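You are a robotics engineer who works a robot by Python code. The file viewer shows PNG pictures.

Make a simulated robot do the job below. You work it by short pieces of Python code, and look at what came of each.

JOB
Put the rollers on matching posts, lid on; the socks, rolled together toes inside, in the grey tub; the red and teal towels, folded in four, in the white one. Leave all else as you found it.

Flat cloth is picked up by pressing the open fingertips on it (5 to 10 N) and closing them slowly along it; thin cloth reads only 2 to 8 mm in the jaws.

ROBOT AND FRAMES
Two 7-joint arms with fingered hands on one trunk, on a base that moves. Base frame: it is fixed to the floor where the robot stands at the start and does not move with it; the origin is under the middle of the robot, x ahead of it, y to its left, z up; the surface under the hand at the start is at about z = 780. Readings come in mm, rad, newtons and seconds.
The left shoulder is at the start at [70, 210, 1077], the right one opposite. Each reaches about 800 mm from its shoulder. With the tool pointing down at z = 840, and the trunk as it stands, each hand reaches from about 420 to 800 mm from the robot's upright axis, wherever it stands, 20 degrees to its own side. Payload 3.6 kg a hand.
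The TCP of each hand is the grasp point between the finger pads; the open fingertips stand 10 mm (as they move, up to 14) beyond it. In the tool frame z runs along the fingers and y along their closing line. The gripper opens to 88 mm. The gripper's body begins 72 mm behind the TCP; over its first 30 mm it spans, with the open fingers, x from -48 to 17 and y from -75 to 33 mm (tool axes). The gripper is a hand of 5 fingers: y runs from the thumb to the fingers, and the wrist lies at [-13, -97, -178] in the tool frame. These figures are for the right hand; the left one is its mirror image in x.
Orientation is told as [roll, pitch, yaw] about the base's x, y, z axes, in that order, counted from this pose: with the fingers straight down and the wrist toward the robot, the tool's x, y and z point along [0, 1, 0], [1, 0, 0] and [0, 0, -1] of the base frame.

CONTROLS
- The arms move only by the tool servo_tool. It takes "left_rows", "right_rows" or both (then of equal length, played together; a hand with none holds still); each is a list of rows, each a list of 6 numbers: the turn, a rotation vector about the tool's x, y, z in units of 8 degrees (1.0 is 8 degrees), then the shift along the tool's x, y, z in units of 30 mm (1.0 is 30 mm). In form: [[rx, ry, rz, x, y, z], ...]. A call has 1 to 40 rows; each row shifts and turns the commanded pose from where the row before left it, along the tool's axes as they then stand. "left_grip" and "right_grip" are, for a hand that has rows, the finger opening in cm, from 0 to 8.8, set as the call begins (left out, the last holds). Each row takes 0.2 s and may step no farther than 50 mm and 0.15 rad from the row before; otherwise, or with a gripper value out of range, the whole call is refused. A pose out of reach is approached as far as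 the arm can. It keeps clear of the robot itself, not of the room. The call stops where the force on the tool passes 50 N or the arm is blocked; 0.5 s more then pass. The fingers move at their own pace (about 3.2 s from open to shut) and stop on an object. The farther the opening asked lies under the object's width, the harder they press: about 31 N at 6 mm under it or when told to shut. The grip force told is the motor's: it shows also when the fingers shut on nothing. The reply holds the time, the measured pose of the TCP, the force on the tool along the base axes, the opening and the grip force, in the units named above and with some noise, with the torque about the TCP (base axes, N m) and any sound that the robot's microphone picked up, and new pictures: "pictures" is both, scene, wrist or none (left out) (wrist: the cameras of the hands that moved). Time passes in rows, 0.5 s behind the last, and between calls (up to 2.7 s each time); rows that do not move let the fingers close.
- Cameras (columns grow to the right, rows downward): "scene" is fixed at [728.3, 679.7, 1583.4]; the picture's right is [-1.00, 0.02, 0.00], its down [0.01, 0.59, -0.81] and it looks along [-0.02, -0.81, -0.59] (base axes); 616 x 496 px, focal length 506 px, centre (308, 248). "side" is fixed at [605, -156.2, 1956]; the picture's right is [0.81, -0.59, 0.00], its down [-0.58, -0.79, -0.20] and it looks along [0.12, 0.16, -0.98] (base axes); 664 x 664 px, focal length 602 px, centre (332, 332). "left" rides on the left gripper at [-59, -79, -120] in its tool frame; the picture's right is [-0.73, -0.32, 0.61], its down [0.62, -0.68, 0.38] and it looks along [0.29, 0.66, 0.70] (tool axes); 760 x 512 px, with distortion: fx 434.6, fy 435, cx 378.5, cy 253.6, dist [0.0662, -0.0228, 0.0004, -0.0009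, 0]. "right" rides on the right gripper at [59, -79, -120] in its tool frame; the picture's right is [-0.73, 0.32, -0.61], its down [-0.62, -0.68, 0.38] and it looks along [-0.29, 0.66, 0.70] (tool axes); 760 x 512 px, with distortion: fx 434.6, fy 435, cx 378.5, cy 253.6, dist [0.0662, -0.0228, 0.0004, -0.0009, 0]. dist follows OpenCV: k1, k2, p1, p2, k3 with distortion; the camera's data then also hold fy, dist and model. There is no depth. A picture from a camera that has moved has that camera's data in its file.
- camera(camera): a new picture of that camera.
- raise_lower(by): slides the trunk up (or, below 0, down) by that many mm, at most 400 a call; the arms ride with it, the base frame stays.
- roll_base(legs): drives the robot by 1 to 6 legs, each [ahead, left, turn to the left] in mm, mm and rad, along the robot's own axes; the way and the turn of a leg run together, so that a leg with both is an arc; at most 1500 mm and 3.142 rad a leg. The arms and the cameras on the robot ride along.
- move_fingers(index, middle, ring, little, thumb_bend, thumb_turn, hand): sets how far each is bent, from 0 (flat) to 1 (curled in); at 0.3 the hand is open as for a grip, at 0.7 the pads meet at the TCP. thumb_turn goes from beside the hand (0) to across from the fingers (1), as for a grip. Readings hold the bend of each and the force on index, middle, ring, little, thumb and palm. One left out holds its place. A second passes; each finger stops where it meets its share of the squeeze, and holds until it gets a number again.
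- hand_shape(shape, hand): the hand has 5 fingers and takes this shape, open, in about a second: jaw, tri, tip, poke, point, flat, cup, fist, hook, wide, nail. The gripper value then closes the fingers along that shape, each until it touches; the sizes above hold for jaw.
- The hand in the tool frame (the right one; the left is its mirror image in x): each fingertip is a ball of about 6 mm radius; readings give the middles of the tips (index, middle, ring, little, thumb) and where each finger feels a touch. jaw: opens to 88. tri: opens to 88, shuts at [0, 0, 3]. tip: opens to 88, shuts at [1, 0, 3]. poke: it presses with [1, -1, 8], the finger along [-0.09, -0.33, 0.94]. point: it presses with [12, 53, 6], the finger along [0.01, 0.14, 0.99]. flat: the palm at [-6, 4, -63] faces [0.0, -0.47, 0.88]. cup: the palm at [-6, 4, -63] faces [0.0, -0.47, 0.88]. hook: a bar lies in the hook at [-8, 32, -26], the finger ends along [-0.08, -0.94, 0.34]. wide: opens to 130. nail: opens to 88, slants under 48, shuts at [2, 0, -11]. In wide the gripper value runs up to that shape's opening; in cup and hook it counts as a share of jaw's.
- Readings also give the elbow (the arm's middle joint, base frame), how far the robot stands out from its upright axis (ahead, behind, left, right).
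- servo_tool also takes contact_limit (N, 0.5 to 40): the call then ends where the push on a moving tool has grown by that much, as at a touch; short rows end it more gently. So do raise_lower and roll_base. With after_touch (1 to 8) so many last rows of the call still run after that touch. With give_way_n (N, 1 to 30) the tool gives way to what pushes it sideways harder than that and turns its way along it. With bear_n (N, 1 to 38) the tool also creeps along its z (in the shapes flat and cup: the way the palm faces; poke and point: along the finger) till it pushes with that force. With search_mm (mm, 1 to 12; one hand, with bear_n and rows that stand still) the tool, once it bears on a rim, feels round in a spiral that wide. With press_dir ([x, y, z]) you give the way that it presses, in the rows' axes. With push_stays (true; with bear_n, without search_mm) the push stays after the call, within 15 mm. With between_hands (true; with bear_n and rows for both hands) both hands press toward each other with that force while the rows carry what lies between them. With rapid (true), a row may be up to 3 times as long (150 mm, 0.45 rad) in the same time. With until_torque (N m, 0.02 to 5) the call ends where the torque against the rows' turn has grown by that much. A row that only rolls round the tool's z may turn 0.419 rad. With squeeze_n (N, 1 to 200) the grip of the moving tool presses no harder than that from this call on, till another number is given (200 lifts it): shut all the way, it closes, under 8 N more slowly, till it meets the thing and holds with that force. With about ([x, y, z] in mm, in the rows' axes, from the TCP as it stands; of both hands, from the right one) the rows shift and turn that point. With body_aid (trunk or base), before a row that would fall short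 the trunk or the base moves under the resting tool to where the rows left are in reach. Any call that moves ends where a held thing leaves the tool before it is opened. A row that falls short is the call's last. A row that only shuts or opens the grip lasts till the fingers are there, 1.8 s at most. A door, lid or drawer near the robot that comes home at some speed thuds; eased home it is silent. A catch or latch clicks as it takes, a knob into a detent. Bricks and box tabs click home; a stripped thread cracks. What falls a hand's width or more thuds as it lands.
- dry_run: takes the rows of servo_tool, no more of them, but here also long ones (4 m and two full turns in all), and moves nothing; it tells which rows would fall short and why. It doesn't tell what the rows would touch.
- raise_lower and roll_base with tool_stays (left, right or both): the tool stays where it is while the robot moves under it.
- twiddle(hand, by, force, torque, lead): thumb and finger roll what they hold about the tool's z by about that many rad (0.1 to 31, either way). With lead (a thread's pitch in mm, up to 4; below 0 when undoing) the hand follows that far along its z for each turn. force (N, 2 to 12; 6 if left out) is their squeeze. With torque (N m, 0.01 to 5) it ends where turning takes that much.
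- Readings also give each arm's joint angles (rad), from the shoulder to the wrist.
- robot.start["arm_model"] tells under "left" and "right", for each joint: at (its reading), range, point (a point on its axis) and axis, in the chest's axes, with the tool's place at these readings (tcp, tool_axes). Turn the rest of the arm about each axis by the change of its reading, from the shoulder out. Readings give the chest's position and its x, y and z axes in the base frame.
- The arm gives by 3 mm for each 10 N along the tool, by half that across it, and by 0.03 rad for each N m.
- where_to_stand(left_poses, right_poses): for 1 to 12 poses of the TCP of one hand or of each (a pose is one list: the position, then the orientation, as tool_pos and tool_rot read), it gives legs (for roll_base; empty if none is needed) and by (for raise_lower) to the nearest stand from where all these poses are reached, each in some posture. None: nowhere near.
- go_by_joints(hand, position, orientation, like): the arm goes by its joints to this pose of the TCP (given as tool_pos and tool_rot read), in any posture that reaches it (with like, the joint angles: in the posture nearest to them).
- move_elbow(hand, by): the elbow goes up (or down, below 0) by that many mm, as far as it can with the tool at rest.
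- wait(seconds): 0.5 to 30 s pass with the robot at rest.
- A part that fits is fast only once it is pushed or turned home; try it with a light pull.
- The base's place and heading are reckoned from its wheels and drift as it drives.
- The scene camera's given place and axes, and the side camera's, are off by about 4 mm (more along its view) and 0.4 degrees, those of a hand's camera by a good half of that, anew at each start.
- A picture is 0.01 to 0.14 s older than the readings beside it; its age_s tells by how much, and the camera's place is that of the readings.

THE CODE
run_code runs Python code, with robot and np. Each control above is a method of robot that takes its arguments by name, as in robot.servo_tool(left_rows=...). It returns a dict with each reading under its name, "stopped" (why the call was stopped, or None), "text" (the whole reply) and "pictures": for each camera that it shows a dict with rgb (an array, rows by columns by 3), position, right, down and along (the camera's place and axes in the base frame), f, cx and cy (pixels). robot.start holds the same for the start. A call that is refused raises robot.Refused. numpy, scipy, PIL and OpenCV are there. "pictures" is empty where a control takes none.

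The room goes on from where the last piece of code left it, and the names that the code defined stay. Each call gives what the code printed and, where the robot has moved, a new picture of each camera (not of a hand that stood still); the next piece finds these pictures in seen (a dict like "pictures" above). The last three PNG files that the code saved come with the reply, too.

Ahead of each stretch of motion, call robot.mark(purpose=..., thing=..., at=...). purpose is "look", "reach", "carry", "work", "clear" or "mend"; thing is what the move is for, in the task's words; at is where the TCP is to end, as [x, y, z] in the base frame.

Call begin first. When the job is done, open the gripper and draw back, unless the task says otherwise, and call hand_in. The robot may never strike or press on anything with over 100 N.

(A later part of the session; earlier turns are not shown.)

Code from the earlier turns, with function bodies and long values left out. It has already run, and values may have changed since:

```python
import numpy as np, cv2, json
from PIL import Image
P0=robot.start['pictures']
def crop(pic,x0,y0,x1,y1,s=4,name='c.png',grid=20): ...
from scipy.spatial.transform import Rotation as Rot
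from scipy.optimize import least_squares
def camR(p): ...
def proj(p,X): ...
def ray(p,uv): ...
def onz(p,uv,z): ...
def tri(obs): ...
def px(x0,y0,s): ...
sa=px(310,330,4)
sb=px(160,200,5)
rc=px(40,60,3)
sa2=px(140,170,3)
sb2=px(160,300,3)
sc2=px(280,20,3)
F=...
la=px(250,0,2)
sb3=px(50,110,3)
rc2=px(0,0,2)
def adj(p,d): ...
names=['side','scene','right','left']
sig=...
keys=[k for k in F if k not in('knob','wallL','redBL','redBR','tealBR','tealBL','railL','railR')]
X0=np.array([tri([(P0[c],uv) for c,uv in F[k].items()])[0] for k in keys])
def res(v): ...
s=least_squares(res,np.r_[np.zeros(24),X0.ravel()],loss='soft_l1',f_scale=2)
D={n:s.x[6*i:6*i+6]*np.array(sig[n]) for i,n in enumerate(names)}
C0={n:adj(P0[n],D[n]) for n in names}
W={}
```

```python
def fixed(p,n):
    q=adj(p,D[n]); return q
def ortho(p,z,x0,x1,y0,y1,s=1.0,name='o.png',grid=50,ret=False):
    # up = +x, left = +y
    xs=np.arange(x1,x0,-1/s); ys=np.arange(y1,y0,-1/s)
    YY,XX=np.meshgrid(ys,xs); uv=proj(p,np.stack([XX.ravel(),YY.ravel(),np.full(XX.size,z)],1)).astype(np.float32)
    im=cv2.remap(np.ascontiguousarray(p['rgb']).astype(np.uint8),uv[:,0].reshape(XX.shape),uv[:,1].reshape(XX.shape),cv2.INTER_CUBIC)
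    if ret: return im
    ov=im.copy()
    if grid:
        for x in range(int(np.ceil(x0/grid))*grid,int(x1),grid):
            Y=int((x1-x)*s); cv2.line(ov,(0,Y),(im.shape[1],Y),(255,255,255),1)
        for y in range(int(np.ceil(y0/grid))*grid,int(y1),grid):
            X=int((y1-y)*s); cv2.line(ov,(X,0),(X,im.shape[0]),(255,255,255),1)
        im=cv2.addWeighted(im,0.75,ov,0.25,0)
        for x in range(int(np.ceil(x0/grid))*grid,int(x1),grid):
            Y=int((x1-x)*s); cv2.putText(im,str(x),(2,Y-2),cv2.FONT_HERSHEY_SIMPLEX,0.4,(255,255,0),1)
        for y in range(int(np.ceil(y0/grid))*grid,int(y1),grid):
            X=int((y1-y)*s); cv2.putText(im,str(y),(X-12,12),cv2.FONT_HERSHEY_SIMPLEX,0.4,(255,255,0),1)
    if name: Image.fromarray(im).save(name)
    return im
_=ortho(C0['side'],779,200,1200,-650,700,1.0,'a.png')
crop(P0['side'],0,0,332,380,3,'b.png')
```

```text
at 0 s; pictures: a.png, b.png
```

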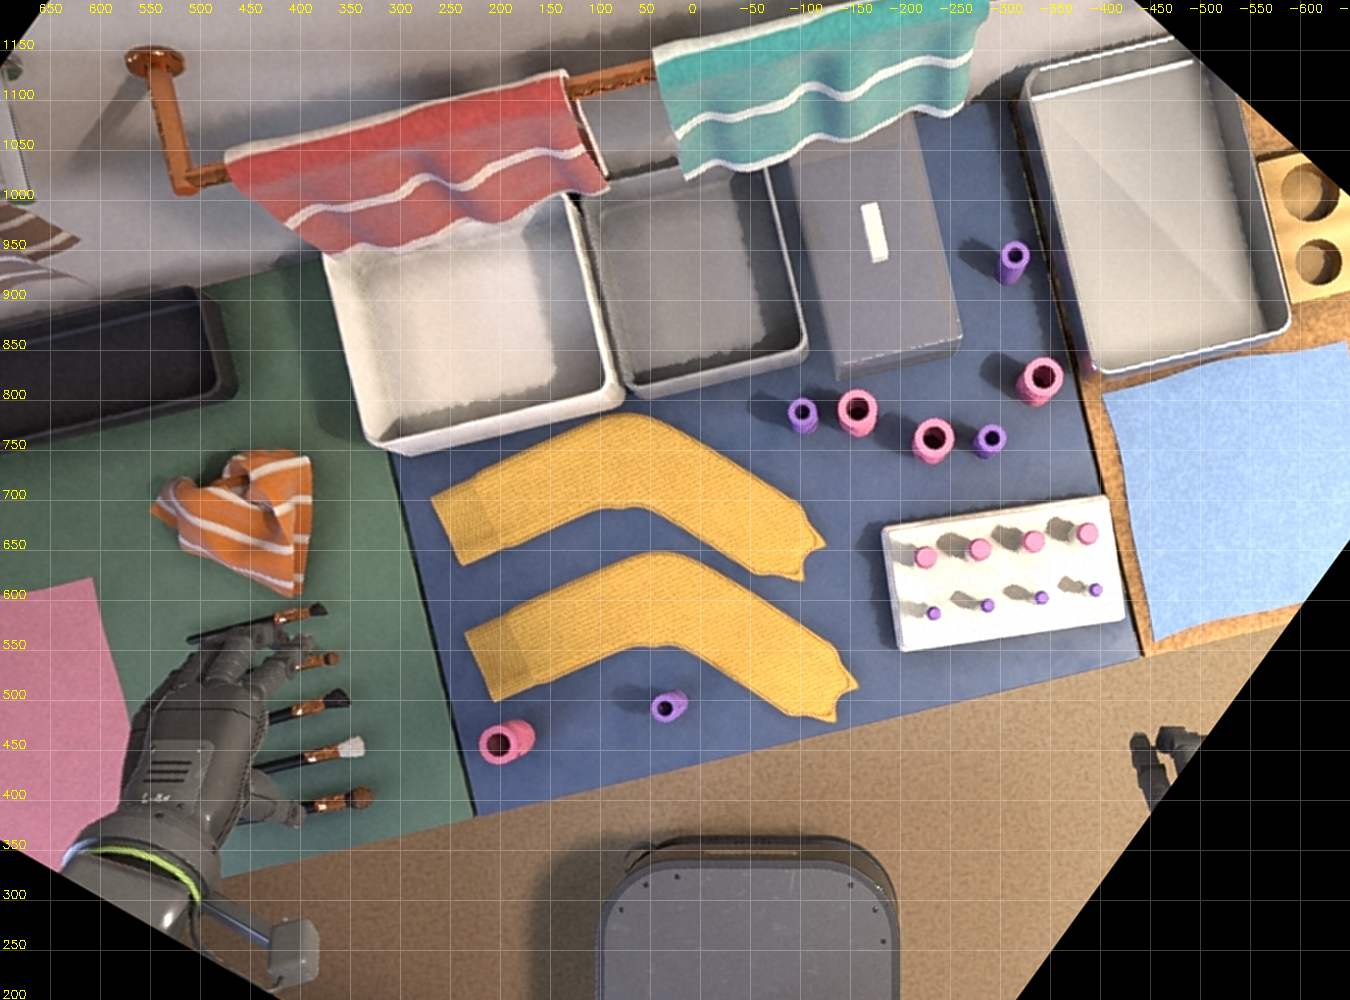

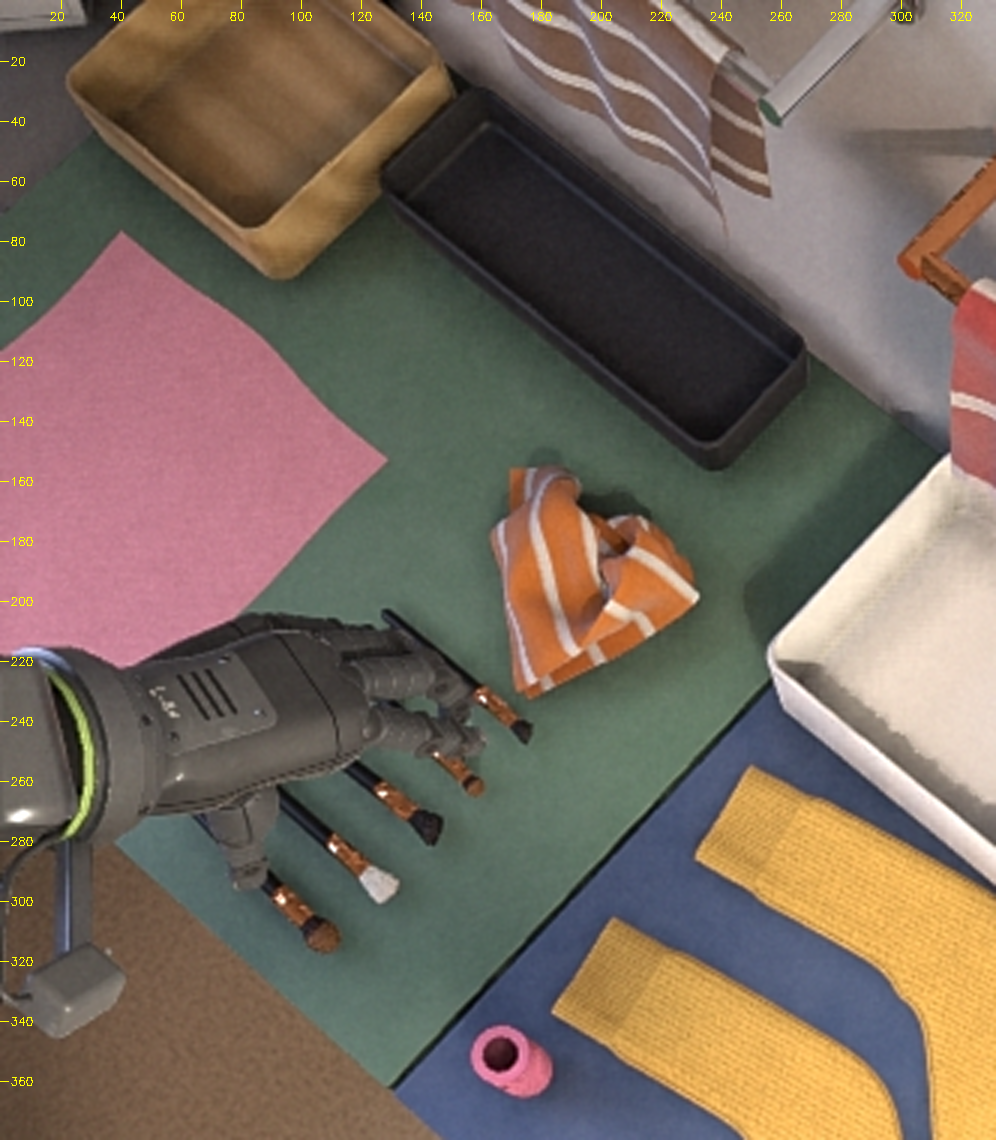

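```python
R0=np.array([[0,1,0],[1,0,0],[0,0,-1.]]).T
def RfromRPY(r): return Rot.from_euler('xyz',r).as_matrix()@R0
def RPY(R): return Rot.from_matrix(R@R0.T).as_euler('xyz')
AM=robot.start['arm_model']
def fk(h,q,full=False):
    m=AM[h]; R=np.eye(3); t=np.zeros(3); pts=[]; axs=[]
    for i in range(7):
        a=np.array(m['axis'][i]); a=a/np.linalg.norm(a); p=np.array(m['point'][i])
        pts.append(R@p+t); axs.append(R@a)
        Ri=Rot.from_rotvec(a*(q[i]-m['at'][i])).as_matrix()
        t=t+R@(p-Ri@p); R=R@Ri
    P=R@np.array(m['tcp'])+t; Rt=R@np.array(m['tool_axes']).T
    return (P,Rt,np.array(pts),np.array(axs)) if full else (P,Rt)
def ik(h,P,Rt,q0,it=60,cent=0.15):
    rg=np.array(AM[h]['range']); q=np.array(q0,float); mid=rg.mean(1); half=(rg[:,1]-rg[:,0])/2
    for k in range(it):
        p,R,pts,axs=fk(h,q,True)
        e=np.r_[(P-p)/300,Rot.from_matrix(Rt@R.T).as_rotvec()]
        J=np.r_[np.cross(axs,p-pts).T/300,axs.T]
        Ji=J.T@np.linalg.inv(J@J.T+1e-3*np.eye(6))
        g=-((q-mid)/half)**5/half*cent*(k<it-8)
        dq=Ji@e+(np.eye(7)-Ji@J)@g
        dq*=min(1,0.4/max(1e-9,np.abs(dq).max()))
        q=np.clip(q+dq,rg[:,0]+0.02,rg[:,1]-0.02)
    p,R=fk(h,q)
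    return q,np.linalg.norm(P-p),np.linalg.norm(Rot.from_matrix(Rt@R.T).as_rotvec()),np.min(np.minimum(q-rg[:,0],rg[:,1]-q))
TH=np.arctan2(546.5-387.6,224.2+443.4); print(np.degrees(TH))
U=np.array([np.cos(TH),np.sin(TH),0]); V=np.array([-np.sin(TH),np.cos(TH),0]); Z=np.array([0,0,1.])
def uv(X): X=np.array(X,float); return np.array([X@U,X@V,X[2]])
def xyz(u,v,z): return u*U+v*V+z*Z
for k in W: print(k,uv(W[k]))
np.set_printoptions(precision=2)
rng=np.random.default_rng(0)
for h,sg in (('right',-1),('left',1)):
    rg=np.array(AM[h]['range'])
    for k in range(6):
        q,e,er,mg=ik(h,np.array([560,sg*200,-200.]),R0,rng.uniform(rg[:,0],rg[:,1]),120)
        print(h,q,round(e,1),round(er,2),round(mg,2),fk(h,q,True)[2][3])
crop(P0['scene'],400,0,616,496,2,'a.png')
crop(P0['side'],0,400,260,664,3,'b.png')
```

```text
13.388243336854456
V1 [ 733.9 -282.   838. ]
K1 [ 724.3 -333.7  836.9]
K2 [ 680.8 -398.3  838.1]
V2 [ 668.  -451.2  838.3]
K3 [ 713.6 -512.2  838.3]
V3 [ 831.5 -513.2  838.1]
K4 [493.   71.5 837.5]
V4 [490.6 -89.7 837.5]
PK1 [ 572.3 -362.6  859. ]
PK2 [ 567.8 -413.4  858.7]
PK3 [ 563.3 -464.2  858.5]
PK4 [ 558.8 -514.9  858.5]
PV1 [ 519.5 -358.   856.7]
PV2 [ 515.1 -408.9  857.3]
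PV3 [ 510.7 -459.5  856.7]
PV4 [ 506.1 -510.1  857.1]
knob [ 873.  -384.8  877.9]
sAc1 [606.   97.7 781.7]
sAc2 [533.6  84.  782.3]
sBc2 [672.3  83.8 782.6]
sBt1 [ 579.3 -243.8  779.5]
sBt2 [ 608.6 -275.1  778.4]
sAt1 [ 434.3 -242.6  777.2]
sAt2 [ 462.8 -274.3  776.7]
redBL [916.   59.4 997.4]
redBR [ 934.3 -163.6  955.4]
tealBR [ 944.  -462.5  929.3]
railL [ 923.3   86.2 1158.6]
railR [ 924.4 -513.3 1158.4]
wallL [1011.1   87.4 1159.3]
tealBL [ 916.6 -234.2  993.4]
tblFL [429.  128.4 777.1]
tblFR [ 429.  -557.9  772.9]
right [-1.13 -0.38 -2.25  0.05 -1.38  1.14 -2.98] 1161.8 2.84 0.02 [-189.71  -74.5  -101.13]
right [ 2.3  -0.38  2.55  1.94 -1.13 -0.57 -1.6 ] 94.6 0.2 0.02 [ 299.64 -110.61  177.29]
right [ 2.3  -0.38  2.55  1.94 -1.13 -0.57 -1.6 ] 94.6 0.2 0.02 [ 299.64 -110.61  177.29]
right [-1.13  2.55  1.57  2.49 -2.84  1.39  2.98] 377.4 2.28 0.02 [ 312.18 -357.91  115.76]
right [ 0.57  0.04 -0.04  2.06 -2.84  1.39  2.98] 123.5 0.68 0.02 [ 257.75 -219.77 -242.  ]
right [ 1.74  0.9  -1.87  1.9  -2.12  1.07 -1.96] 0.0 0.0 0.34 [ 277.91 -433.26   29.24]
left [ 1.77  0.9  -1.89  1.9  -2.11  1.06 -1.95] 0.0 0.0 0.35 [278.72 433.04  33.09]
left [ 1.76  0.9  -1.89  1.9  -2.12  1.07 -1.95] 0.0 0.0 0.35 [278.65 433.27  31.93]
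left [-1.13 -0.38 -2.55  0.05 -2.84 -1.39  2.98] 1119.8 2.2 0.02 [-194.42   81.33  -96.97]
left [ 0.57 -0.02  0.05  2.07  2.84  1.39 -2.98] 135.3 0.71 0.02 [ 258.36  206.08 -241.96]
left [-0.99  2.43  0.72  1.9   1.13 -0.77  1.39] 0.0 0.0 0.14 [283.56 397.74 116.08]
left [ 0.57  0.03 -0.04  2.06 -2.84  1.39  2.98] 123.9 0.69 0.02 [ 257.85  220.   -242.24]
at 0 s; pictures: a.png, b.png
```

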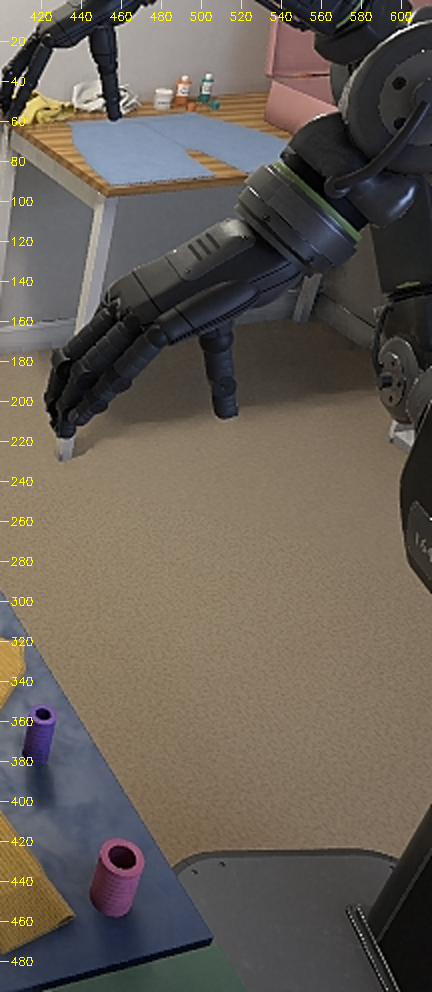

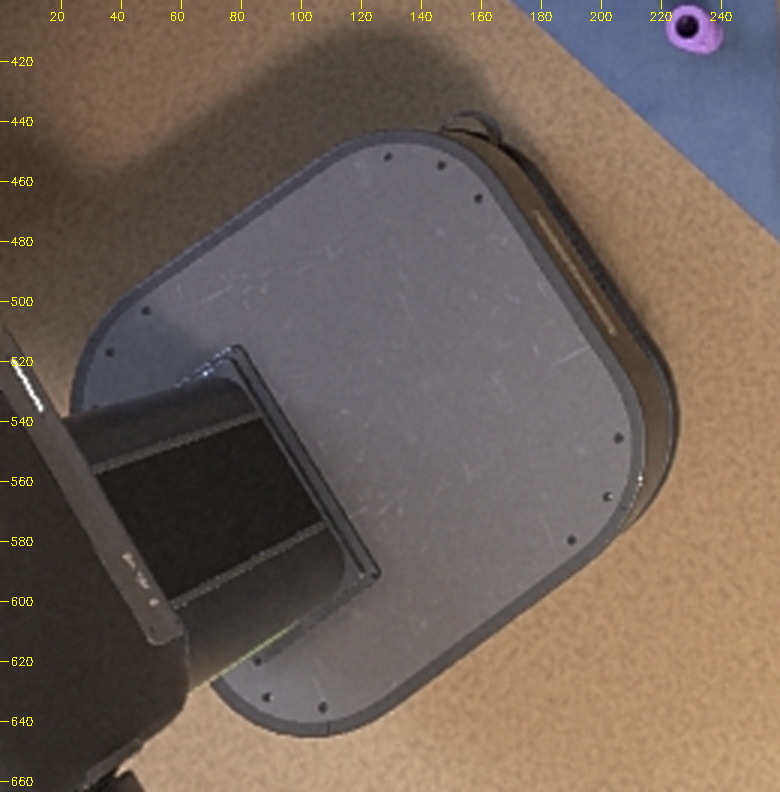

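```python
qA=np.array([1.74,0.9,-1.87,1.9,1.02,-1.07,1.18])
qB=np.array([-0.99,2.43,0.72,1.9,-2.0,0.77,-1.75])
def Ryaw(d,pitch=0,roll=0): return RfromRPY(np.radians([roll,pitch,d]))
def test(h,stand,tg,q0,verbose=False):
    u0,v0,hd,cz=stand; Rb=Rot.from_euler('z',hd,degrees=True).as_matrix(); out=[]
    for nm,p,R in tg:
        pc=Rb.T@(np.array(p,float)-np.array([u0,v0,cz])); Rc=Rb.T@R
        q,e,er,mg=ik(h,pc,Rc,q0,40)
        out.append((nm,round(mg,2) if e<2 and er<0.02 else -round(e+er*100),round(q[3],2)))
        if verbose: print(nm,q,round(e,1),round(er,3),round(mg,2),fk(h,q,True)[2][3].round())
    return out
tg=[('K4',(493,71,828),Ryaw(45)),('V4',(491,-90,828),Ryaw(30)),('V1',(734,-282,828),Ryaw(10)),('K1',(724,-334,828),Ryaw(60)),('K3',(714,-512,828),Ryaw(0)),('V3',(831,-513,828),Ryaw(0)),
('PK1',(572,-363,920),Ryaw(0)),('PV1',(520,-358,920),Ryaw(0)),('PV4',(506,-510,920),Ryaw(0)),('PV4',(506,-510,850),Ryaw(0)),('knob',(873,-385,872),Ryaw(90)),('knobT',(873,-385,872),Ryaw(90,0,0)),('lid',(540,-436,980),Ryaw(0))]
tg[-2]=('knobT',(873,-385,872),Rot.from_euler('y',-25,degrees=True).as_matrix()@Ryaw(90))
for st in [(130,-200,0,1077),(170,-200,0,1077),(210,-200,0,1077),(170,-200,0,1180),(210,-200,0,1180),(200,-150,-13,1150),(220,-220,0,1200)]:
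    print(st); print('  A',test('right',st,tg,qA)); print('  B',test('right',st,tg,qB))
```

```text
(130, -200, 0, 1077)
  A [('K4', np.float64(0.09), np.float64(1.53)), ('V4', np.float64(0.26), np.float64(2.11)), ('V1', np.float64(0.44), np.float64(1.6)), ('K1', np.float64(0.6), np.float64(1.41)), ('K3', np.float64(0.55), np.float64(1.69)), ('V3', np.float64(0.63), np.float64(1.0)), ('PK1', np.float64(0.15), np.float64(2.37)), ('PV1', -29, np.float64(2.49)), ('PV4', -10, np.float64(2.49)), ('PV4', -3, np.float64(2.49)), ('knob', -78, np.float64(0.05)), ('knobT', -24, np.float64(0.45)), ('lid', np.float64(0.06), np.float64(2.44))]
  B [('K4', -453, np.float64(2.16)), ('V4', -264, np.float64(2.32)), ('V1', -126, np.float64(1.65)), ('K1', -290, np.float64(1.57)), ('K3', np.float64(0.14), np.float64(1.69)), ('V3', -109, np.float64(1.05)), ('PK1', np.float64(0.15), np.float64(2.37)), ('PV1', -32, np.float64(2.49)), ('PV4', -9, np.float64(2.49)), ('PV4', -3, np.float64(2.49)), ('knob', -893, np.float64(0.53)), ('knobT', -866, np.float64(0.16)), ('lid', np.float64(0.07), np.float64(2.44))]
(170, -200, 0, 1077)
  A [('K4', np.float64(0.05), np.float64(1.62)), ('V4', np.float64(0.23), np.float64(2.21)), ('V1', np.float64(0.39), np.float64(1.78)), ('K1', np.float64(0.66), np.float64(1.62)), ('K3', np.float64(0.51), np.float64(1.87)), ('V3', np.float64(0.61), np.float64(1.28)), ('PK1', -10, np.float64(2.49)), ('PV1', -101, np.float64(2.49)), ('PV4', -70, np.float64(2.49)), ('PV4', -68, np.float64(2.49)), ('knob', -36, np.float64(0.05)), ('knobT', np.float64(0.37), np.float64(0.76)), ('lid', -35, np.float64(2.49))]
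  B [('K4', -464, np.float64(2.27)), ('V4', -278, np.float64(2.44)), ('V1', -89, np.float64(1.81)), ('K1', -220, np.float64(1.7)), ('K3', np.float64(0.23), np.float64(1.87)), ('V3', -27, np.float64(1.28)), ('PK1', -11, np.float64(2.49)), ('PV1', -111, np.float64(2.49)), ('PV4', -64, np.float64(2.49)), ('PV4', -63, np.float64(2.49)), ('knob', -865, np.float64(0.45)), ('knobT', -580, np.float64(1.4)), ('lid', -41, np.float64(2.49))]
(210, -200, 0, 1077)
  A [('K4', -12, np.float64(1.7)), ('V4', np.float64(0.2), np.float64(2.28)), ('V1', np.float64(0.34), np.float64(1.96)), ('K1', np.float64(0.69), np.float64(1.81)), ('K3', np.float64(0.48), np.float64(2.03)), ('V3', np.float64(0.58), np.float64(1.51)), ('PK1', -80, np.float64(2.49)), ('PV1', -177, np.float64(2.49)), ('PV4', -133, np.float64(2.49)), ('PV4', -138, np.float64(2.49)), ('knob', -42, np.float64(0.09)), ('knobT', np.float64(0.48), np.float64(1.12)), ('lid', -92, np.float64(2.49))]
  B [('K4', -478, np.float64(2.38)), ('V4', -301, np.float64(2.49)), ('V1', -59, np.float64(1.97)), ('K1', -139, np.float64(1.83)), ('K3', np.float64(0.32), np.float64(2.03)), ('V3', np.float64(0.06), np.float64(1.51)), ('PK1', -89, np.float64(2.49)), ('PV1', -200, np.float64(2.49)), ('PV4', -117, np.float64(2.49)), ('PV4', -122, np.float64(2.49)), ('knob', -856, np.float64(0.45)), ('knobT', -95, np.float64(1.16)), ('lid', -103, np.float64(2.49))]
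(170, -200, 0, 1180)
  A [('K4', np.float64(0.08), np.float64(1.48)), ('V4', np.float64(0.12), np.float64(2.05)), ('V1', np.float64(0.48), np.float64(1.64)), ('K1', np.float64(0.75), np.float64(1.48)), ('K3', np.float64(0.7), np.float64(1.73)), ('V3', np.float64(0.81), np.float64(1.11)), ('PK1', np.float64(0.05), np.float64(2.47)), ('PV1', -74, np.float64(2.49)), ('PV4', -50, np.float64(2.49)), ('PV4', np.float64(0.05), np.float64(2.46)), ('knob', -62, np.float64(0.05)), ('knobT', np.float64(0.42), np.float64(0.51)), ('lid', -65, np.float64(2.49))]
  B [('K4', -546, np.float64(2.34)), ('V4', -372, np.float64(2.45)), ('V1', -201, np.float64(1.77)), ('K1', -138, np.float64(1.54)), ('K3', -47, np.float64(1.73)), ('V3', -167, np.float64(1.22)), ('PK1', np.float64(0.05), np.float64(2.47)), ('PV1', -81, np.float64(2.49)), ('PV4', -46, np.float64(2.49)), ('PV4', np.float64(0.05), np.float64(2.46)), ('knob', -621, np.float64(1.26)), ('knobT', -255, np.float64(0.95)), ('lid', -72, np.float64(2.49))]
(210, -200, 0, 1180)
  A [('K4', np.float64(0.04), np.float64(1.56)), ('V4', np.float64(0.05), np.float64(2.13)), ('V1', np.float64(0.41), np.float64(1.81)), ('K1', np.float64(0.66), np.float64(1.67)), ('K3', np.float64(0.63), np.float64(1.89)), ('V3', np.float64(0.77), np.float64(1.36)), ('PK1', -55, np.float64(2.49)), ('PV1', -138, np.float64(2.49)), ('PV4', -116, np.float64(2.49)), ('PV4', -32, np.float64(2.49)), ('knob', -24, np.float64(0.16)), ('knobT', np.float64(0.58), np.float64(0.98)), ('lid', -144, np.float64(2.49))]
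  B [('K4', -542, np.float64(2.42)), ('V4', -382, np.float64(2.49)), ('V1', -178, np.float64(1.91)), ('K1', -98, np.float64(1.7)), ('K3', -22, np.float64(1.89)), ('V3', -114, np.float64(1.4)), ('PK1', -60, np.float64(2.49)), ('PV1', -164, np.float64(2.49)), ('PV4', -104, np.float64(2.49)), ('PV4', -30, np.float64(2.49)), ('knob', -589, np.float64(1.32)), ('knobT', -187, np.float64(1.13)), ('lid', -140, np.float64(2.49))]
(200, -150, -13, 1150)
  A [('K4', np.float64(0.02), np.float64(1.66)), ('V4', np.float64(0.14), np.float64(2.18)), ('V1', np.float64(0.51), np.float64(1.64)), ('K1', np.float64(0.7), np.float64(1.42)), ('K3', np.float64(0.71), np.float64(1.64)), ('V3', np.float64(0.77), np.float64(0.96)), ('PK1', np.float64(0.08), np.float64(2.44)), ('PV1', -67, np.float64(2.49)), ('PV4', np.float64(0.03), np.float64(2.48)), ('PV4', np.float64(0.12), np.float64(2.39)), ('knob', -74, np.float64(0.05)), ('knobT', -14, np.float64(0.43)), ('lid', -15, np.float64(2.49))]
  B [('K4', -538, np.float64(2.49)), ('V4', -385, np.float64(2.49)), ('V1', -222, np.float64(1.8)), ('K1', -174, np.float64(1.51)), ('K3', -48, np.float64(1.65)), ('V3', -215, np.float64(1.16)), ('PK1', np.float64(0.08), np.float64(2.44)), ('PV1', -73, np.float64(2.49)), ('PV4', np.float64(0.03), np.float64(2.48)), ('PV4', np.float64(0.12), np.float64(2.39)), ('knob', -1030, np.float64(0.21)), ('knobT', -318, np.float64(0.92)), ('lid', -16, np.float64(2.49))]
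(220, -220, 0, 1200)
  A [('K4', -8, np.float64(1.44)), ('V4', np.float64(0.03), np.float64(2.04)), ('V1', np.float64(0.38), np.float64(1.79)), ('K1', np.float64(0.61), np.float64(1.68)), ('K3', np.float64(0.61), np.float64(1.91)), ('V3', np.float64(0.77), np.float64(1.39)), ('PK1', -47, np.float64(2.49)), ('PV1', -122, np.float64(2.49)), ('PV4', -139, np.float64(2.49)), ('PV4', -33, np.float64(2.49)), ('knob', -19, np.float64(0.05)), ('knobT', np.float64(0.65), np.float64(1.04)), ('lid', -170, np.float64(2.49))]
  B [('K4', -576, np.float64(2.42)), ('V4', -419, np.float64(2.49)), ('V1', -220, np.float64(1.93)), ('K1', -143, np.float64(1.74)), ('K3', -58, np.float64(1.92)), ('V3', -139, np.float64(1.46)), ('PK1', -52, np.float64(2.49)), ('PV1', -146, np.float64(2.49)), ('PV4', -125, np.float64(2.49)), ('PV4', -31, np.float64(2.49)), ('knob', -590, np.float64(1.41)), ('knobT', -203, np.float64(1.2)), ('lid', -186, np.float64(2.49))]
at 0 s; pictures: none, as the robot has not moved
```

```python
ST={'r':robot.start}
def last(): return ST['r']
def pose(h,r=None):
    r=r or last(); return np.array(r[h+'_tool_pos'],float),RfromRPY(r[h+'_tool_rot'])
def Rt(yaw,pitch=0,roll=0):
    # orientation in table axes (deg) -> base
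    return Rot.from_euler('z',TH).as_matrix()@RfromRPY(np.radians([roll,pitch,yaw]))
def rows_from(poses,p,R):
    rows=[]
    for P,Q in poses:
        rows.append(list(np.degrees(Rot.from_matrix(R.T@Q).as_rotvec())/8)+list(R.T@(P-p)/30)); p,R=P,Q
    return [[float(x) for x in r] for r in rows]
def seg(p,R,P,Q,step=40,rstep=0.13,n=None):
    rv=Rot.from_matrix(Q@R.T).as_rotvec()
    n=n or max(1,int(np.ceil(max(np.linalg.norm(P-p)/step,np.linalg.norm(rv)/rstep))))
    return [(p+(P-p)*k/n,Rot.from_rotvec(rv*k/n).as_matrix()@R) for k in range(1,n+1)]
p,R=pose('right')
for nm,P,Q in [('K4',xyz(493,71,900),Rt(20)),('K4',xyz(493,71,900),Rt(45)),('V4',xyz(491,-90,900),Rt(10)),('PK1',xyz(572,-363,920),Rt(0))]:
    r=robot.dry_run(right_rows=rows_from(seg(p,R,P,Q),p,R)); print(nm,r['text'])
for q1 in ([1.7,0.9,-1.87,1.9,1.02,-1.07,1.18],[1.7,0.9,-1.87,1.9,-2.12,1.07,-1.96]):
    q,e,er,mg=ik('right',xyz(470,-90,950)-np.array([2,0,1077]),Rt(20),q1); print(q,e,mg)
    q0=np.array(AM['right']['at'])
    for t in np.linspace(0,1,9):
        a=fk('right',q0+(q-q0)*t,True); print('  ',(a[0]+[2,0,1077]).round(),np.degrees(RPY(a[1])).round(),a[2][3].round())
```

```text
K4 right hand would fall short: row 10, 11, 12, 13, 14, 15, 16, 17 (row 10: joint 2 at its end (1 is at the shoulder); short by 11.0 mm and 0.017 rad; another posture of the arm reaches the last pose; with body_aid the robot looks for a place from which the rows are in reach)
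right fingertips at the last pose, as now bent (base frame): [[500.0, 215.0, 898.0], [508.0, 204.0, 897.0], [516.0, 192.0, 900.0], [522.0, 180.0, 916.0], [420.0, 156.0, 899.0]]
K4 right hand would fall short: row 11, 12, 13, 14, 15, 16, 17 (row 11: joint 1, 2 at its end (1 is at the shoulder); short by 20.0 mm and 0.035 rad; another posture of the arm reaches the last pose; with body_aid the robot looks for a place from which the rows are in reach)
right fingertips at the last pose, as now bent (base frame): [[483.0, 228.0, 898.0], [496.0, 222.0, 897.0], [508.0, 215.0, 900.0], [518.0, 206.0, 916.0], [436.0, 141.0, 899.0]]
V4 right hand would fall short: row 12, 13, 14 (row 12: joint 1, 2 at its end (1 is at the shoulder); short by 14.0 mm and 0.017 rad; another posture of the arm reaches the last pose; with body_aid the robot looks for a place from which the rows are in reach)
right fingertips at the last pose, as now bent (base frame): [[540.0, 51.0, 899.0], [547.0, 38.0, 898.0], [552.0, 25.0, 901.0], [555.0, 13.0, 917.0], [451.0, 7.0, 900.0]]
PK1 every row is in reach
right fingertips at the last pose, as now bent (base frame): [[686.0, -204.0, 918.0], [690.0, -217.0, 917.0], [693.0, -231.0, 920.0], [694.0, -244.0, 936.0], [591.0, -232.0, 919.0]]
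[ 1.95  0.47 -1.82  1.98  1.28 -1.    1.08] 8.457846597266334e-13 0.41597791310933174
   [ 469. -313. 1312.] [-0. -0. -0.] [ 124. -368.  259.]
   [ 464. -380. 1332.] [ 49.   0. -25.] [  67. -436.  210.]
   [ 471. -455. 1341.] [100.  25. -28.] [  42. -485.  136.]
   [ 507. -517. 1305.] [169.  40.  12.] [  58. -512.   58.]
   [ 582. -503. 1227.] [-131.   17.   55.] [ 110. -515.   -3.]
   [ 655. -376. 1147.] [-93. -16.  73.] [ 184. -494.  -30.]
   [ 659. -183. 1086.] [-51. -36.  67.] [ 258. -451.  -16.]
   [ 580.  -25. 1023.] [-10. -27.  49.] [ 314. -393.   31.]
   [478.  21. 950.] [ 0.  0. 33.] [ 336. -324.   99.]
[ 1.98  0.46 -1.86  1.98 -1.84  0.96 -2.05] 4.869680677382018e-13 0.45123415711667947
   [ 469. -313. 1312.] [-0. -0. -0.] [ 124. -368.  259.]
   [ 428. -458. 1272.] [ 11.  -2. -18.] [  66. -436.  210.]
   [ 412. -532. 1177.] [ 22.   2. -27.] [  41. -486.  135.]
   [ 440. -522. 1072.] [ 31.   8. -27.] [  58. -513.   56.]
   [ 496. -435.  999.] [ 36.  12. -19.] [ 112. -515.   -3.]
   [ 540. -301.  972.] [37. 11. -6.] [ 186. -493.  -28.]
   [ 547. -156.  973.] [31.  7.  8.] [ 261. -450.  -12.]
   [517. -39. 971.] [18.  2. 21.] [ 314. -391.   39.]
   [478.  21. 950.] [ 0.  0. 33.] [ 334. -321.  109.]
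at 0 s; pictures: scene, side
```

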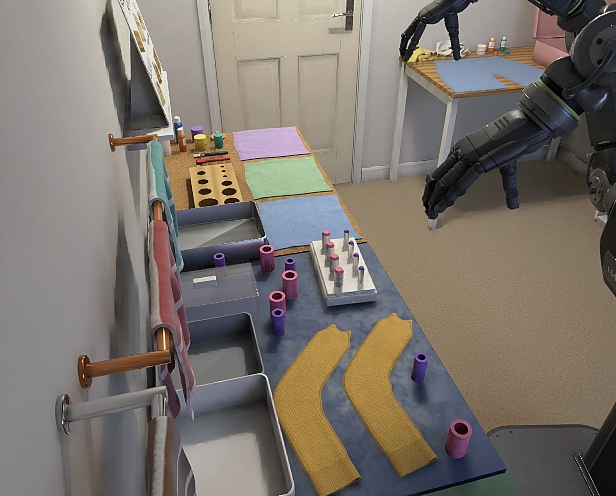

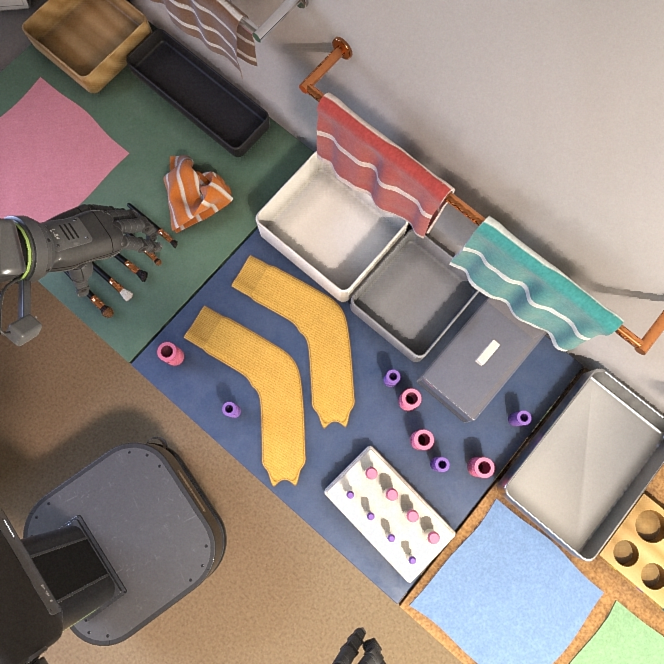

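```python
qA2=np.array([1.74,0.9,-1.87,1.9,-2.12,1.07,-1.96])
def mgn(h,pc,Rc,q0):
    q,e,er,mg=ik(h,np.array(pc,float),Rc,q0,40)
    return ('%.2f'%mg if e<2 and er<0.02 else ' -- ')+('+' if q[5]>0 else '-')
for pc in [(520,-150,-290),(520,50,-290),(650,-150,-290)]:
  print(pc)
  for q0 in (qA,qA2):
    for pit in (-45,0,35):
        print('  pitch',pit,[mgn('right',pc,Ryaw(y,pit),q0) for y in (-60,-30,0,30,60,90,120,150)])
    print()
```

```text
(520, -150, -290)
  pitch -45 [' -- -', '0.10-', '0.16-', '0.53-', '0.86+', '0.22+', ' -- -', ' -- -']
  pitch 0 ['0.13-', '0.14-', '0.31-', '0.59-', '0.76-', '0.44-', '0.12-', ' -- -']
  pitch 35 ['0.22-', '0.24-', '0.25-', '0.26-', '0.26-', '0.27-', '0.27-', '0.27-']

  pitch -45 [' -- +', ' -- +', ' -- +', '0.05+', '0.20-', '0.12-', ' -- +', ' -- +']
  pitch 0 ['0.11+', '0.18+', '0.33+', '0.59+', ' -- +', ' -- +', ' -- +', ' -- +']
  pitch 35 ['0.24+', '0.25+', '0.26+', '0.21+', ' -- +', ' -- +', ' -- +', ' -- +']

(520, 50, -290)
  pitch -45 [' -- -', ' -- -', '0.16-', '0.51-', '0.83-', '0.59+', ' -- +', ' -- -']
  pitch 0 ['0.02-', '0.14-', '0.24-', '0.48-', '0.74-', '0.57-', '0.20-', ' -- -']
  pitch 35 ['0.20-', '0.20-', '0.19-', '0.19-', '0.19-', '0.19-', '0.20-', '0.21-']

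  pitch -45 [' -- +', ' -- +', ' -- +', ' -- +', '0.21+', '0.29-', ' -- -', ' -- +']
  pitch 0 ['0.02+', '0.17+', '0.29+', '0.52+', '0.19+', ' -- +', ' -- +', ' -- +']
  pitch 35 ['0.22+', '0.21+', '0.21+', '0.20+', ' -- +', ' -- +', ' -- +', ' -- +']

(650, -150, -290)
  pitch -45 [' -- -', ' -- -', '0.41-', '1.04-', '0.62+', ' -- +', ' -- -', ' -- -']
  pitch 0 ['0.09-', '0.24-', '0.50-', '0.74-', '0.53-', ' -- -', ' -- -', ' -- -']
  pitch 35 ['0.08-', '0.04-', ' -- -', ' -- -', ' -- -', ' -- -', '0.06-', '0.09-']

  pitch -45 [' -- +', ' -- +', ' -- +', '0.17+', '0.36-', ' -- -', ' -- +', ' -- +']
  pitch 0 ['0.11+', '0.28+', '0.55+', '0.10+', ' -- +', ' -- +', ' -- +', ' -- +']
  pitch 35 ['0.09+', '0.04+', ' -- +', ' -- +', ' -- +', ' -- +', ' -- +', ' -- +']
at 0 s; pictures: none, as the robot has not moved
```

```python
LOG=[]
def upd(r,show=True):
    ST['r']=r
    if show: rep(r)
    return r
def rep(r=None,hs=('right','left')):
    r=r or last()
    print('t',r.get('clock'),'stopped',r.get('stopped'))
    for h in hs:
        if h+'_tool_pos' in r:
            p,R=pose(h,r); print(' ',h,'uv',uv(p).round(1),'rpyT',np.degrees(RPY(Rot.from_euler('z',-TH).as_matrix()@R)).round(1),'F',r[h+'_ft_force'],'open',r[h+'_opening'],'gf',r[h+'_grip_force'],'ff',r[h+'_finger forces'])
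robot.mark(purpose='reach',thing='pink roller',at=[float(x) for x in np.r_[W['K4'][:2],828]])
r=upd(robot.hand_shape(shape='tri',hand='right')); print(r['right_fingertips'],r['right_bend'])
P=np.r_[W['K4'][:2],970]; Q=Rt(35)
q,e,er,mg=ik('right',P-np.array(r['chest position']),Q,qA); print(q,e,mg)
try:
    r=upd(robot.go_by_joints(hand='right',position=P.tolist(),orientation=RPY(Q).tolist(),like=q.tolist())); print(r['text'])
except robot.Refused as ex: print('refused',ex)
```

```text
t 0.9 stopped None
  right uv [ 386.4 -415.  1308.9] rpyT [  0.1   0.1 -13.5] F [0.0, -0.1, 0.3] open 86.5 gf 0.0 ff [0.0, 0.0, 0.0, 0.0, 0.1, 0.0]
  left uv [ 550.9   46.3 1274.9] rpyT [  0.1   0.1 -13.4] F [-0.2, -0.3, -0.1] open 87.8 gf 0.0 ff [0.0, 0.0, 0.0, 0.0, 0.1, 0.0]
[[6.9, 49.1, 2.2], [-7.3, 50.0, 3.3], [-21.0, -7.5, -41.9], [-31.2, -7.8, -46.1], [0.2, -50.2, 0.4]] [0.31, 0.3, 0.92, 0.92, 0.3, 0.97]
[ 1.9   0.01 -1.71  1.56  1.44 -0.96  0.83] 4.971768613738704e-13 0.4128998669542874
t 6.2 stopped None
  right uv [493.2  71.6 970.2] rpyT [-0.1  0.1 35.2] F [-0.1, -0.1, 0.1] open 86.5 gf 0.0 ff [0.0, 0.0, 0.0, 0.1, 0.1, 0.0]
  left uv [ 551.4   47.9 1274.7] rpyT [  0.    0.1 -13.4] F [-0.2, 0.1, 0.0] open 87.8 gf 0.1 ff [0.1, 0.0, 0.0, 0.0, 0.0, 0.1]
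clock: 6.2
left_tool_pos: [525.3, 174.3, 1274.7]
left_tool_rot: [0.0, 0.002, 0.0]
left_ft_force: [-0.2, 0.1, 0.0]
left_moment: [-0.01, -0.01, -0.02]
left_opening: 87.8
left_grip_force: 0.1
left_shape: jaw
left_bend: [0.3, 0.3, 0.3, 0.3, 0.3, 0.97]
left_finger forces: [0.1, 0.0, 0.0, 0.0, 0.0, 0.1]
left_fingertips: [[-4.9, 48.9, 2.4], [9.2, 49.9, 3.3], [22.9, 50.4, 0.0], [36.1, 47.6, -15.9], [0.1, -49.9, 1.3]]
left_joint angles: [2.817, 0.396, -2.384, 1.257, 2.288, -1.3, 0.525]
left_elbow: [183.0, 310.0, 1346.0]
right_tool_pos: [463.2, 183.9, 970.2]
right_tool_rot: [-0.002, 0.002, 0.848]
right_ft_force: [-0.1, -0.1, 0.1]
right_moment: [0.02, -0.01, -0.01]
right_opening: 86.5
right_grip_force: 0.0
right_shape: tri
right_bend: [0.31, 0.3, 0.95, 0.96, 0.3, 0.97]
right_finger forces: [0.0, 0.0, 0.0, 0.1, 0.1, 0.0]
right_fingertips: [[6.9, 49.1, 2.2], [-7.3, 50.0, 3.3], [-21.0, -5.5, -45.6], [-30.7, -6.7, -50.6], [0.2, -50.2, 0.4]]
right_joint angles: [1.88, 0.017, -1.676, 1.571, 1.414, -0.998, 0.833]
right_elbow: [364.0, -187.0, 1168.0]
trunk travel left (down, up): [-613.0, 327.0]
robot x, y, heading: [-2.6, -0.8, -0.002]
stands out: [590.0, 270.0, 390.0, 270.0]
chest position: [3.0, 0.9, 1077.5]
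chest axes: [[1.0, 0.0, -0.0028], [0.0, 1.0, -0.0009], [0.0028, 0.0009, 1.0]]
at 6 s; pictures: scene, right, side
```

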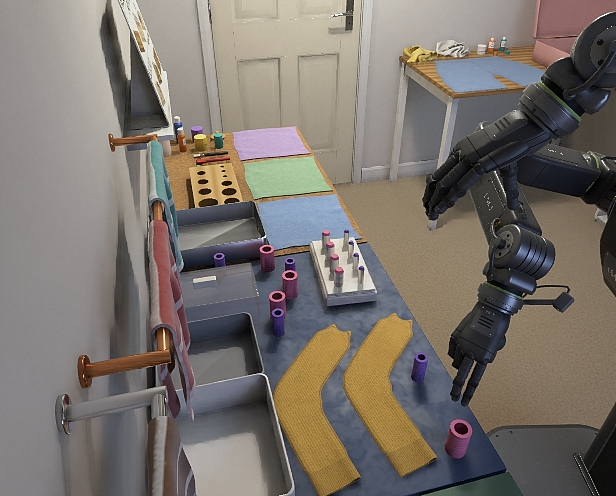

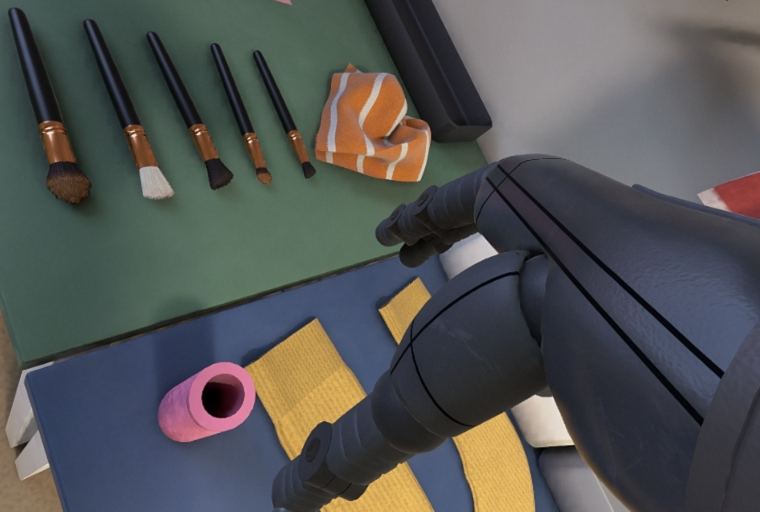

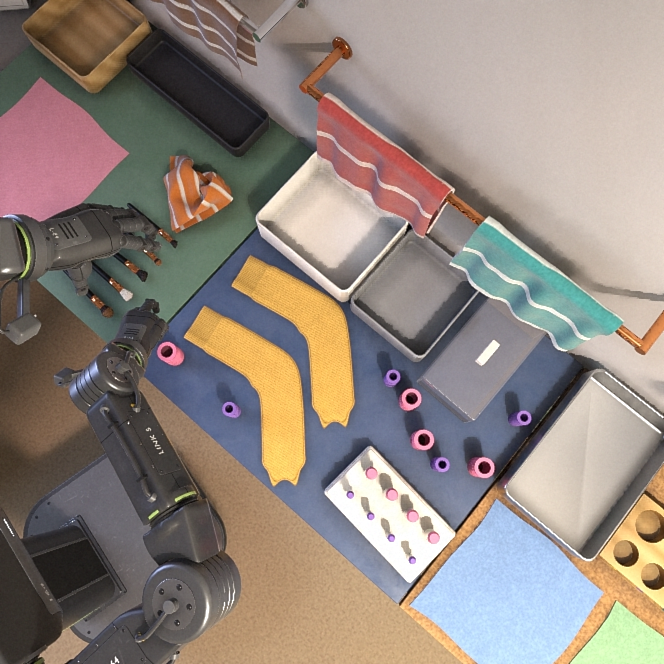

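```python
PIC={'k4hover':seen['right']}
p=fixed(seen['right'],'right')
def circ(c,r,R=np.eye(3),n=72):
    a=np.linspace(0,2*np.pi,n); return np.array(c)+r*(np.outer(np.cos(a),R[:,0])+np.outer(np.sin(a),R[:,1]))
def overlay(p,curves,box,s=4,name='a.png',col=(0,255,0)):
    x0,y0,x1,y1=box
    c=cv2.resize(np.ascontiguousarray(p['rgb'][y0:y1,x0:x1]).astype(np.uint8),None,fx=s,fy=s,interpolation=cv2.INTER_CUBIC)
    for X in curves:
        q=(proj(p,X)-[x0,y0]+0.5)*s-0.5
        if len(q)==1: cv2.circle(c,tuple(q[0].round().astype(int)),3,col,1)
        else: cv2.polylines(c,[(q*16).round().astype(np.int32)],False,col,1,cv2.LINE_AA,4)
    if name: Image.fromarray(c).save(name)
    return c
c=W['K4']
overlay(p,[circ(c,19),circ(c,11.5),circ(c-[0,0,60],19)],(140,340,280,460),7,'a.png')
crop(p,140,340,280,460,7,'b.png',10)
crop(p,230,260,480,460,4,'c.png',20)
```

```text
at 6 s; pictures: a.png, b.png, c.png
```

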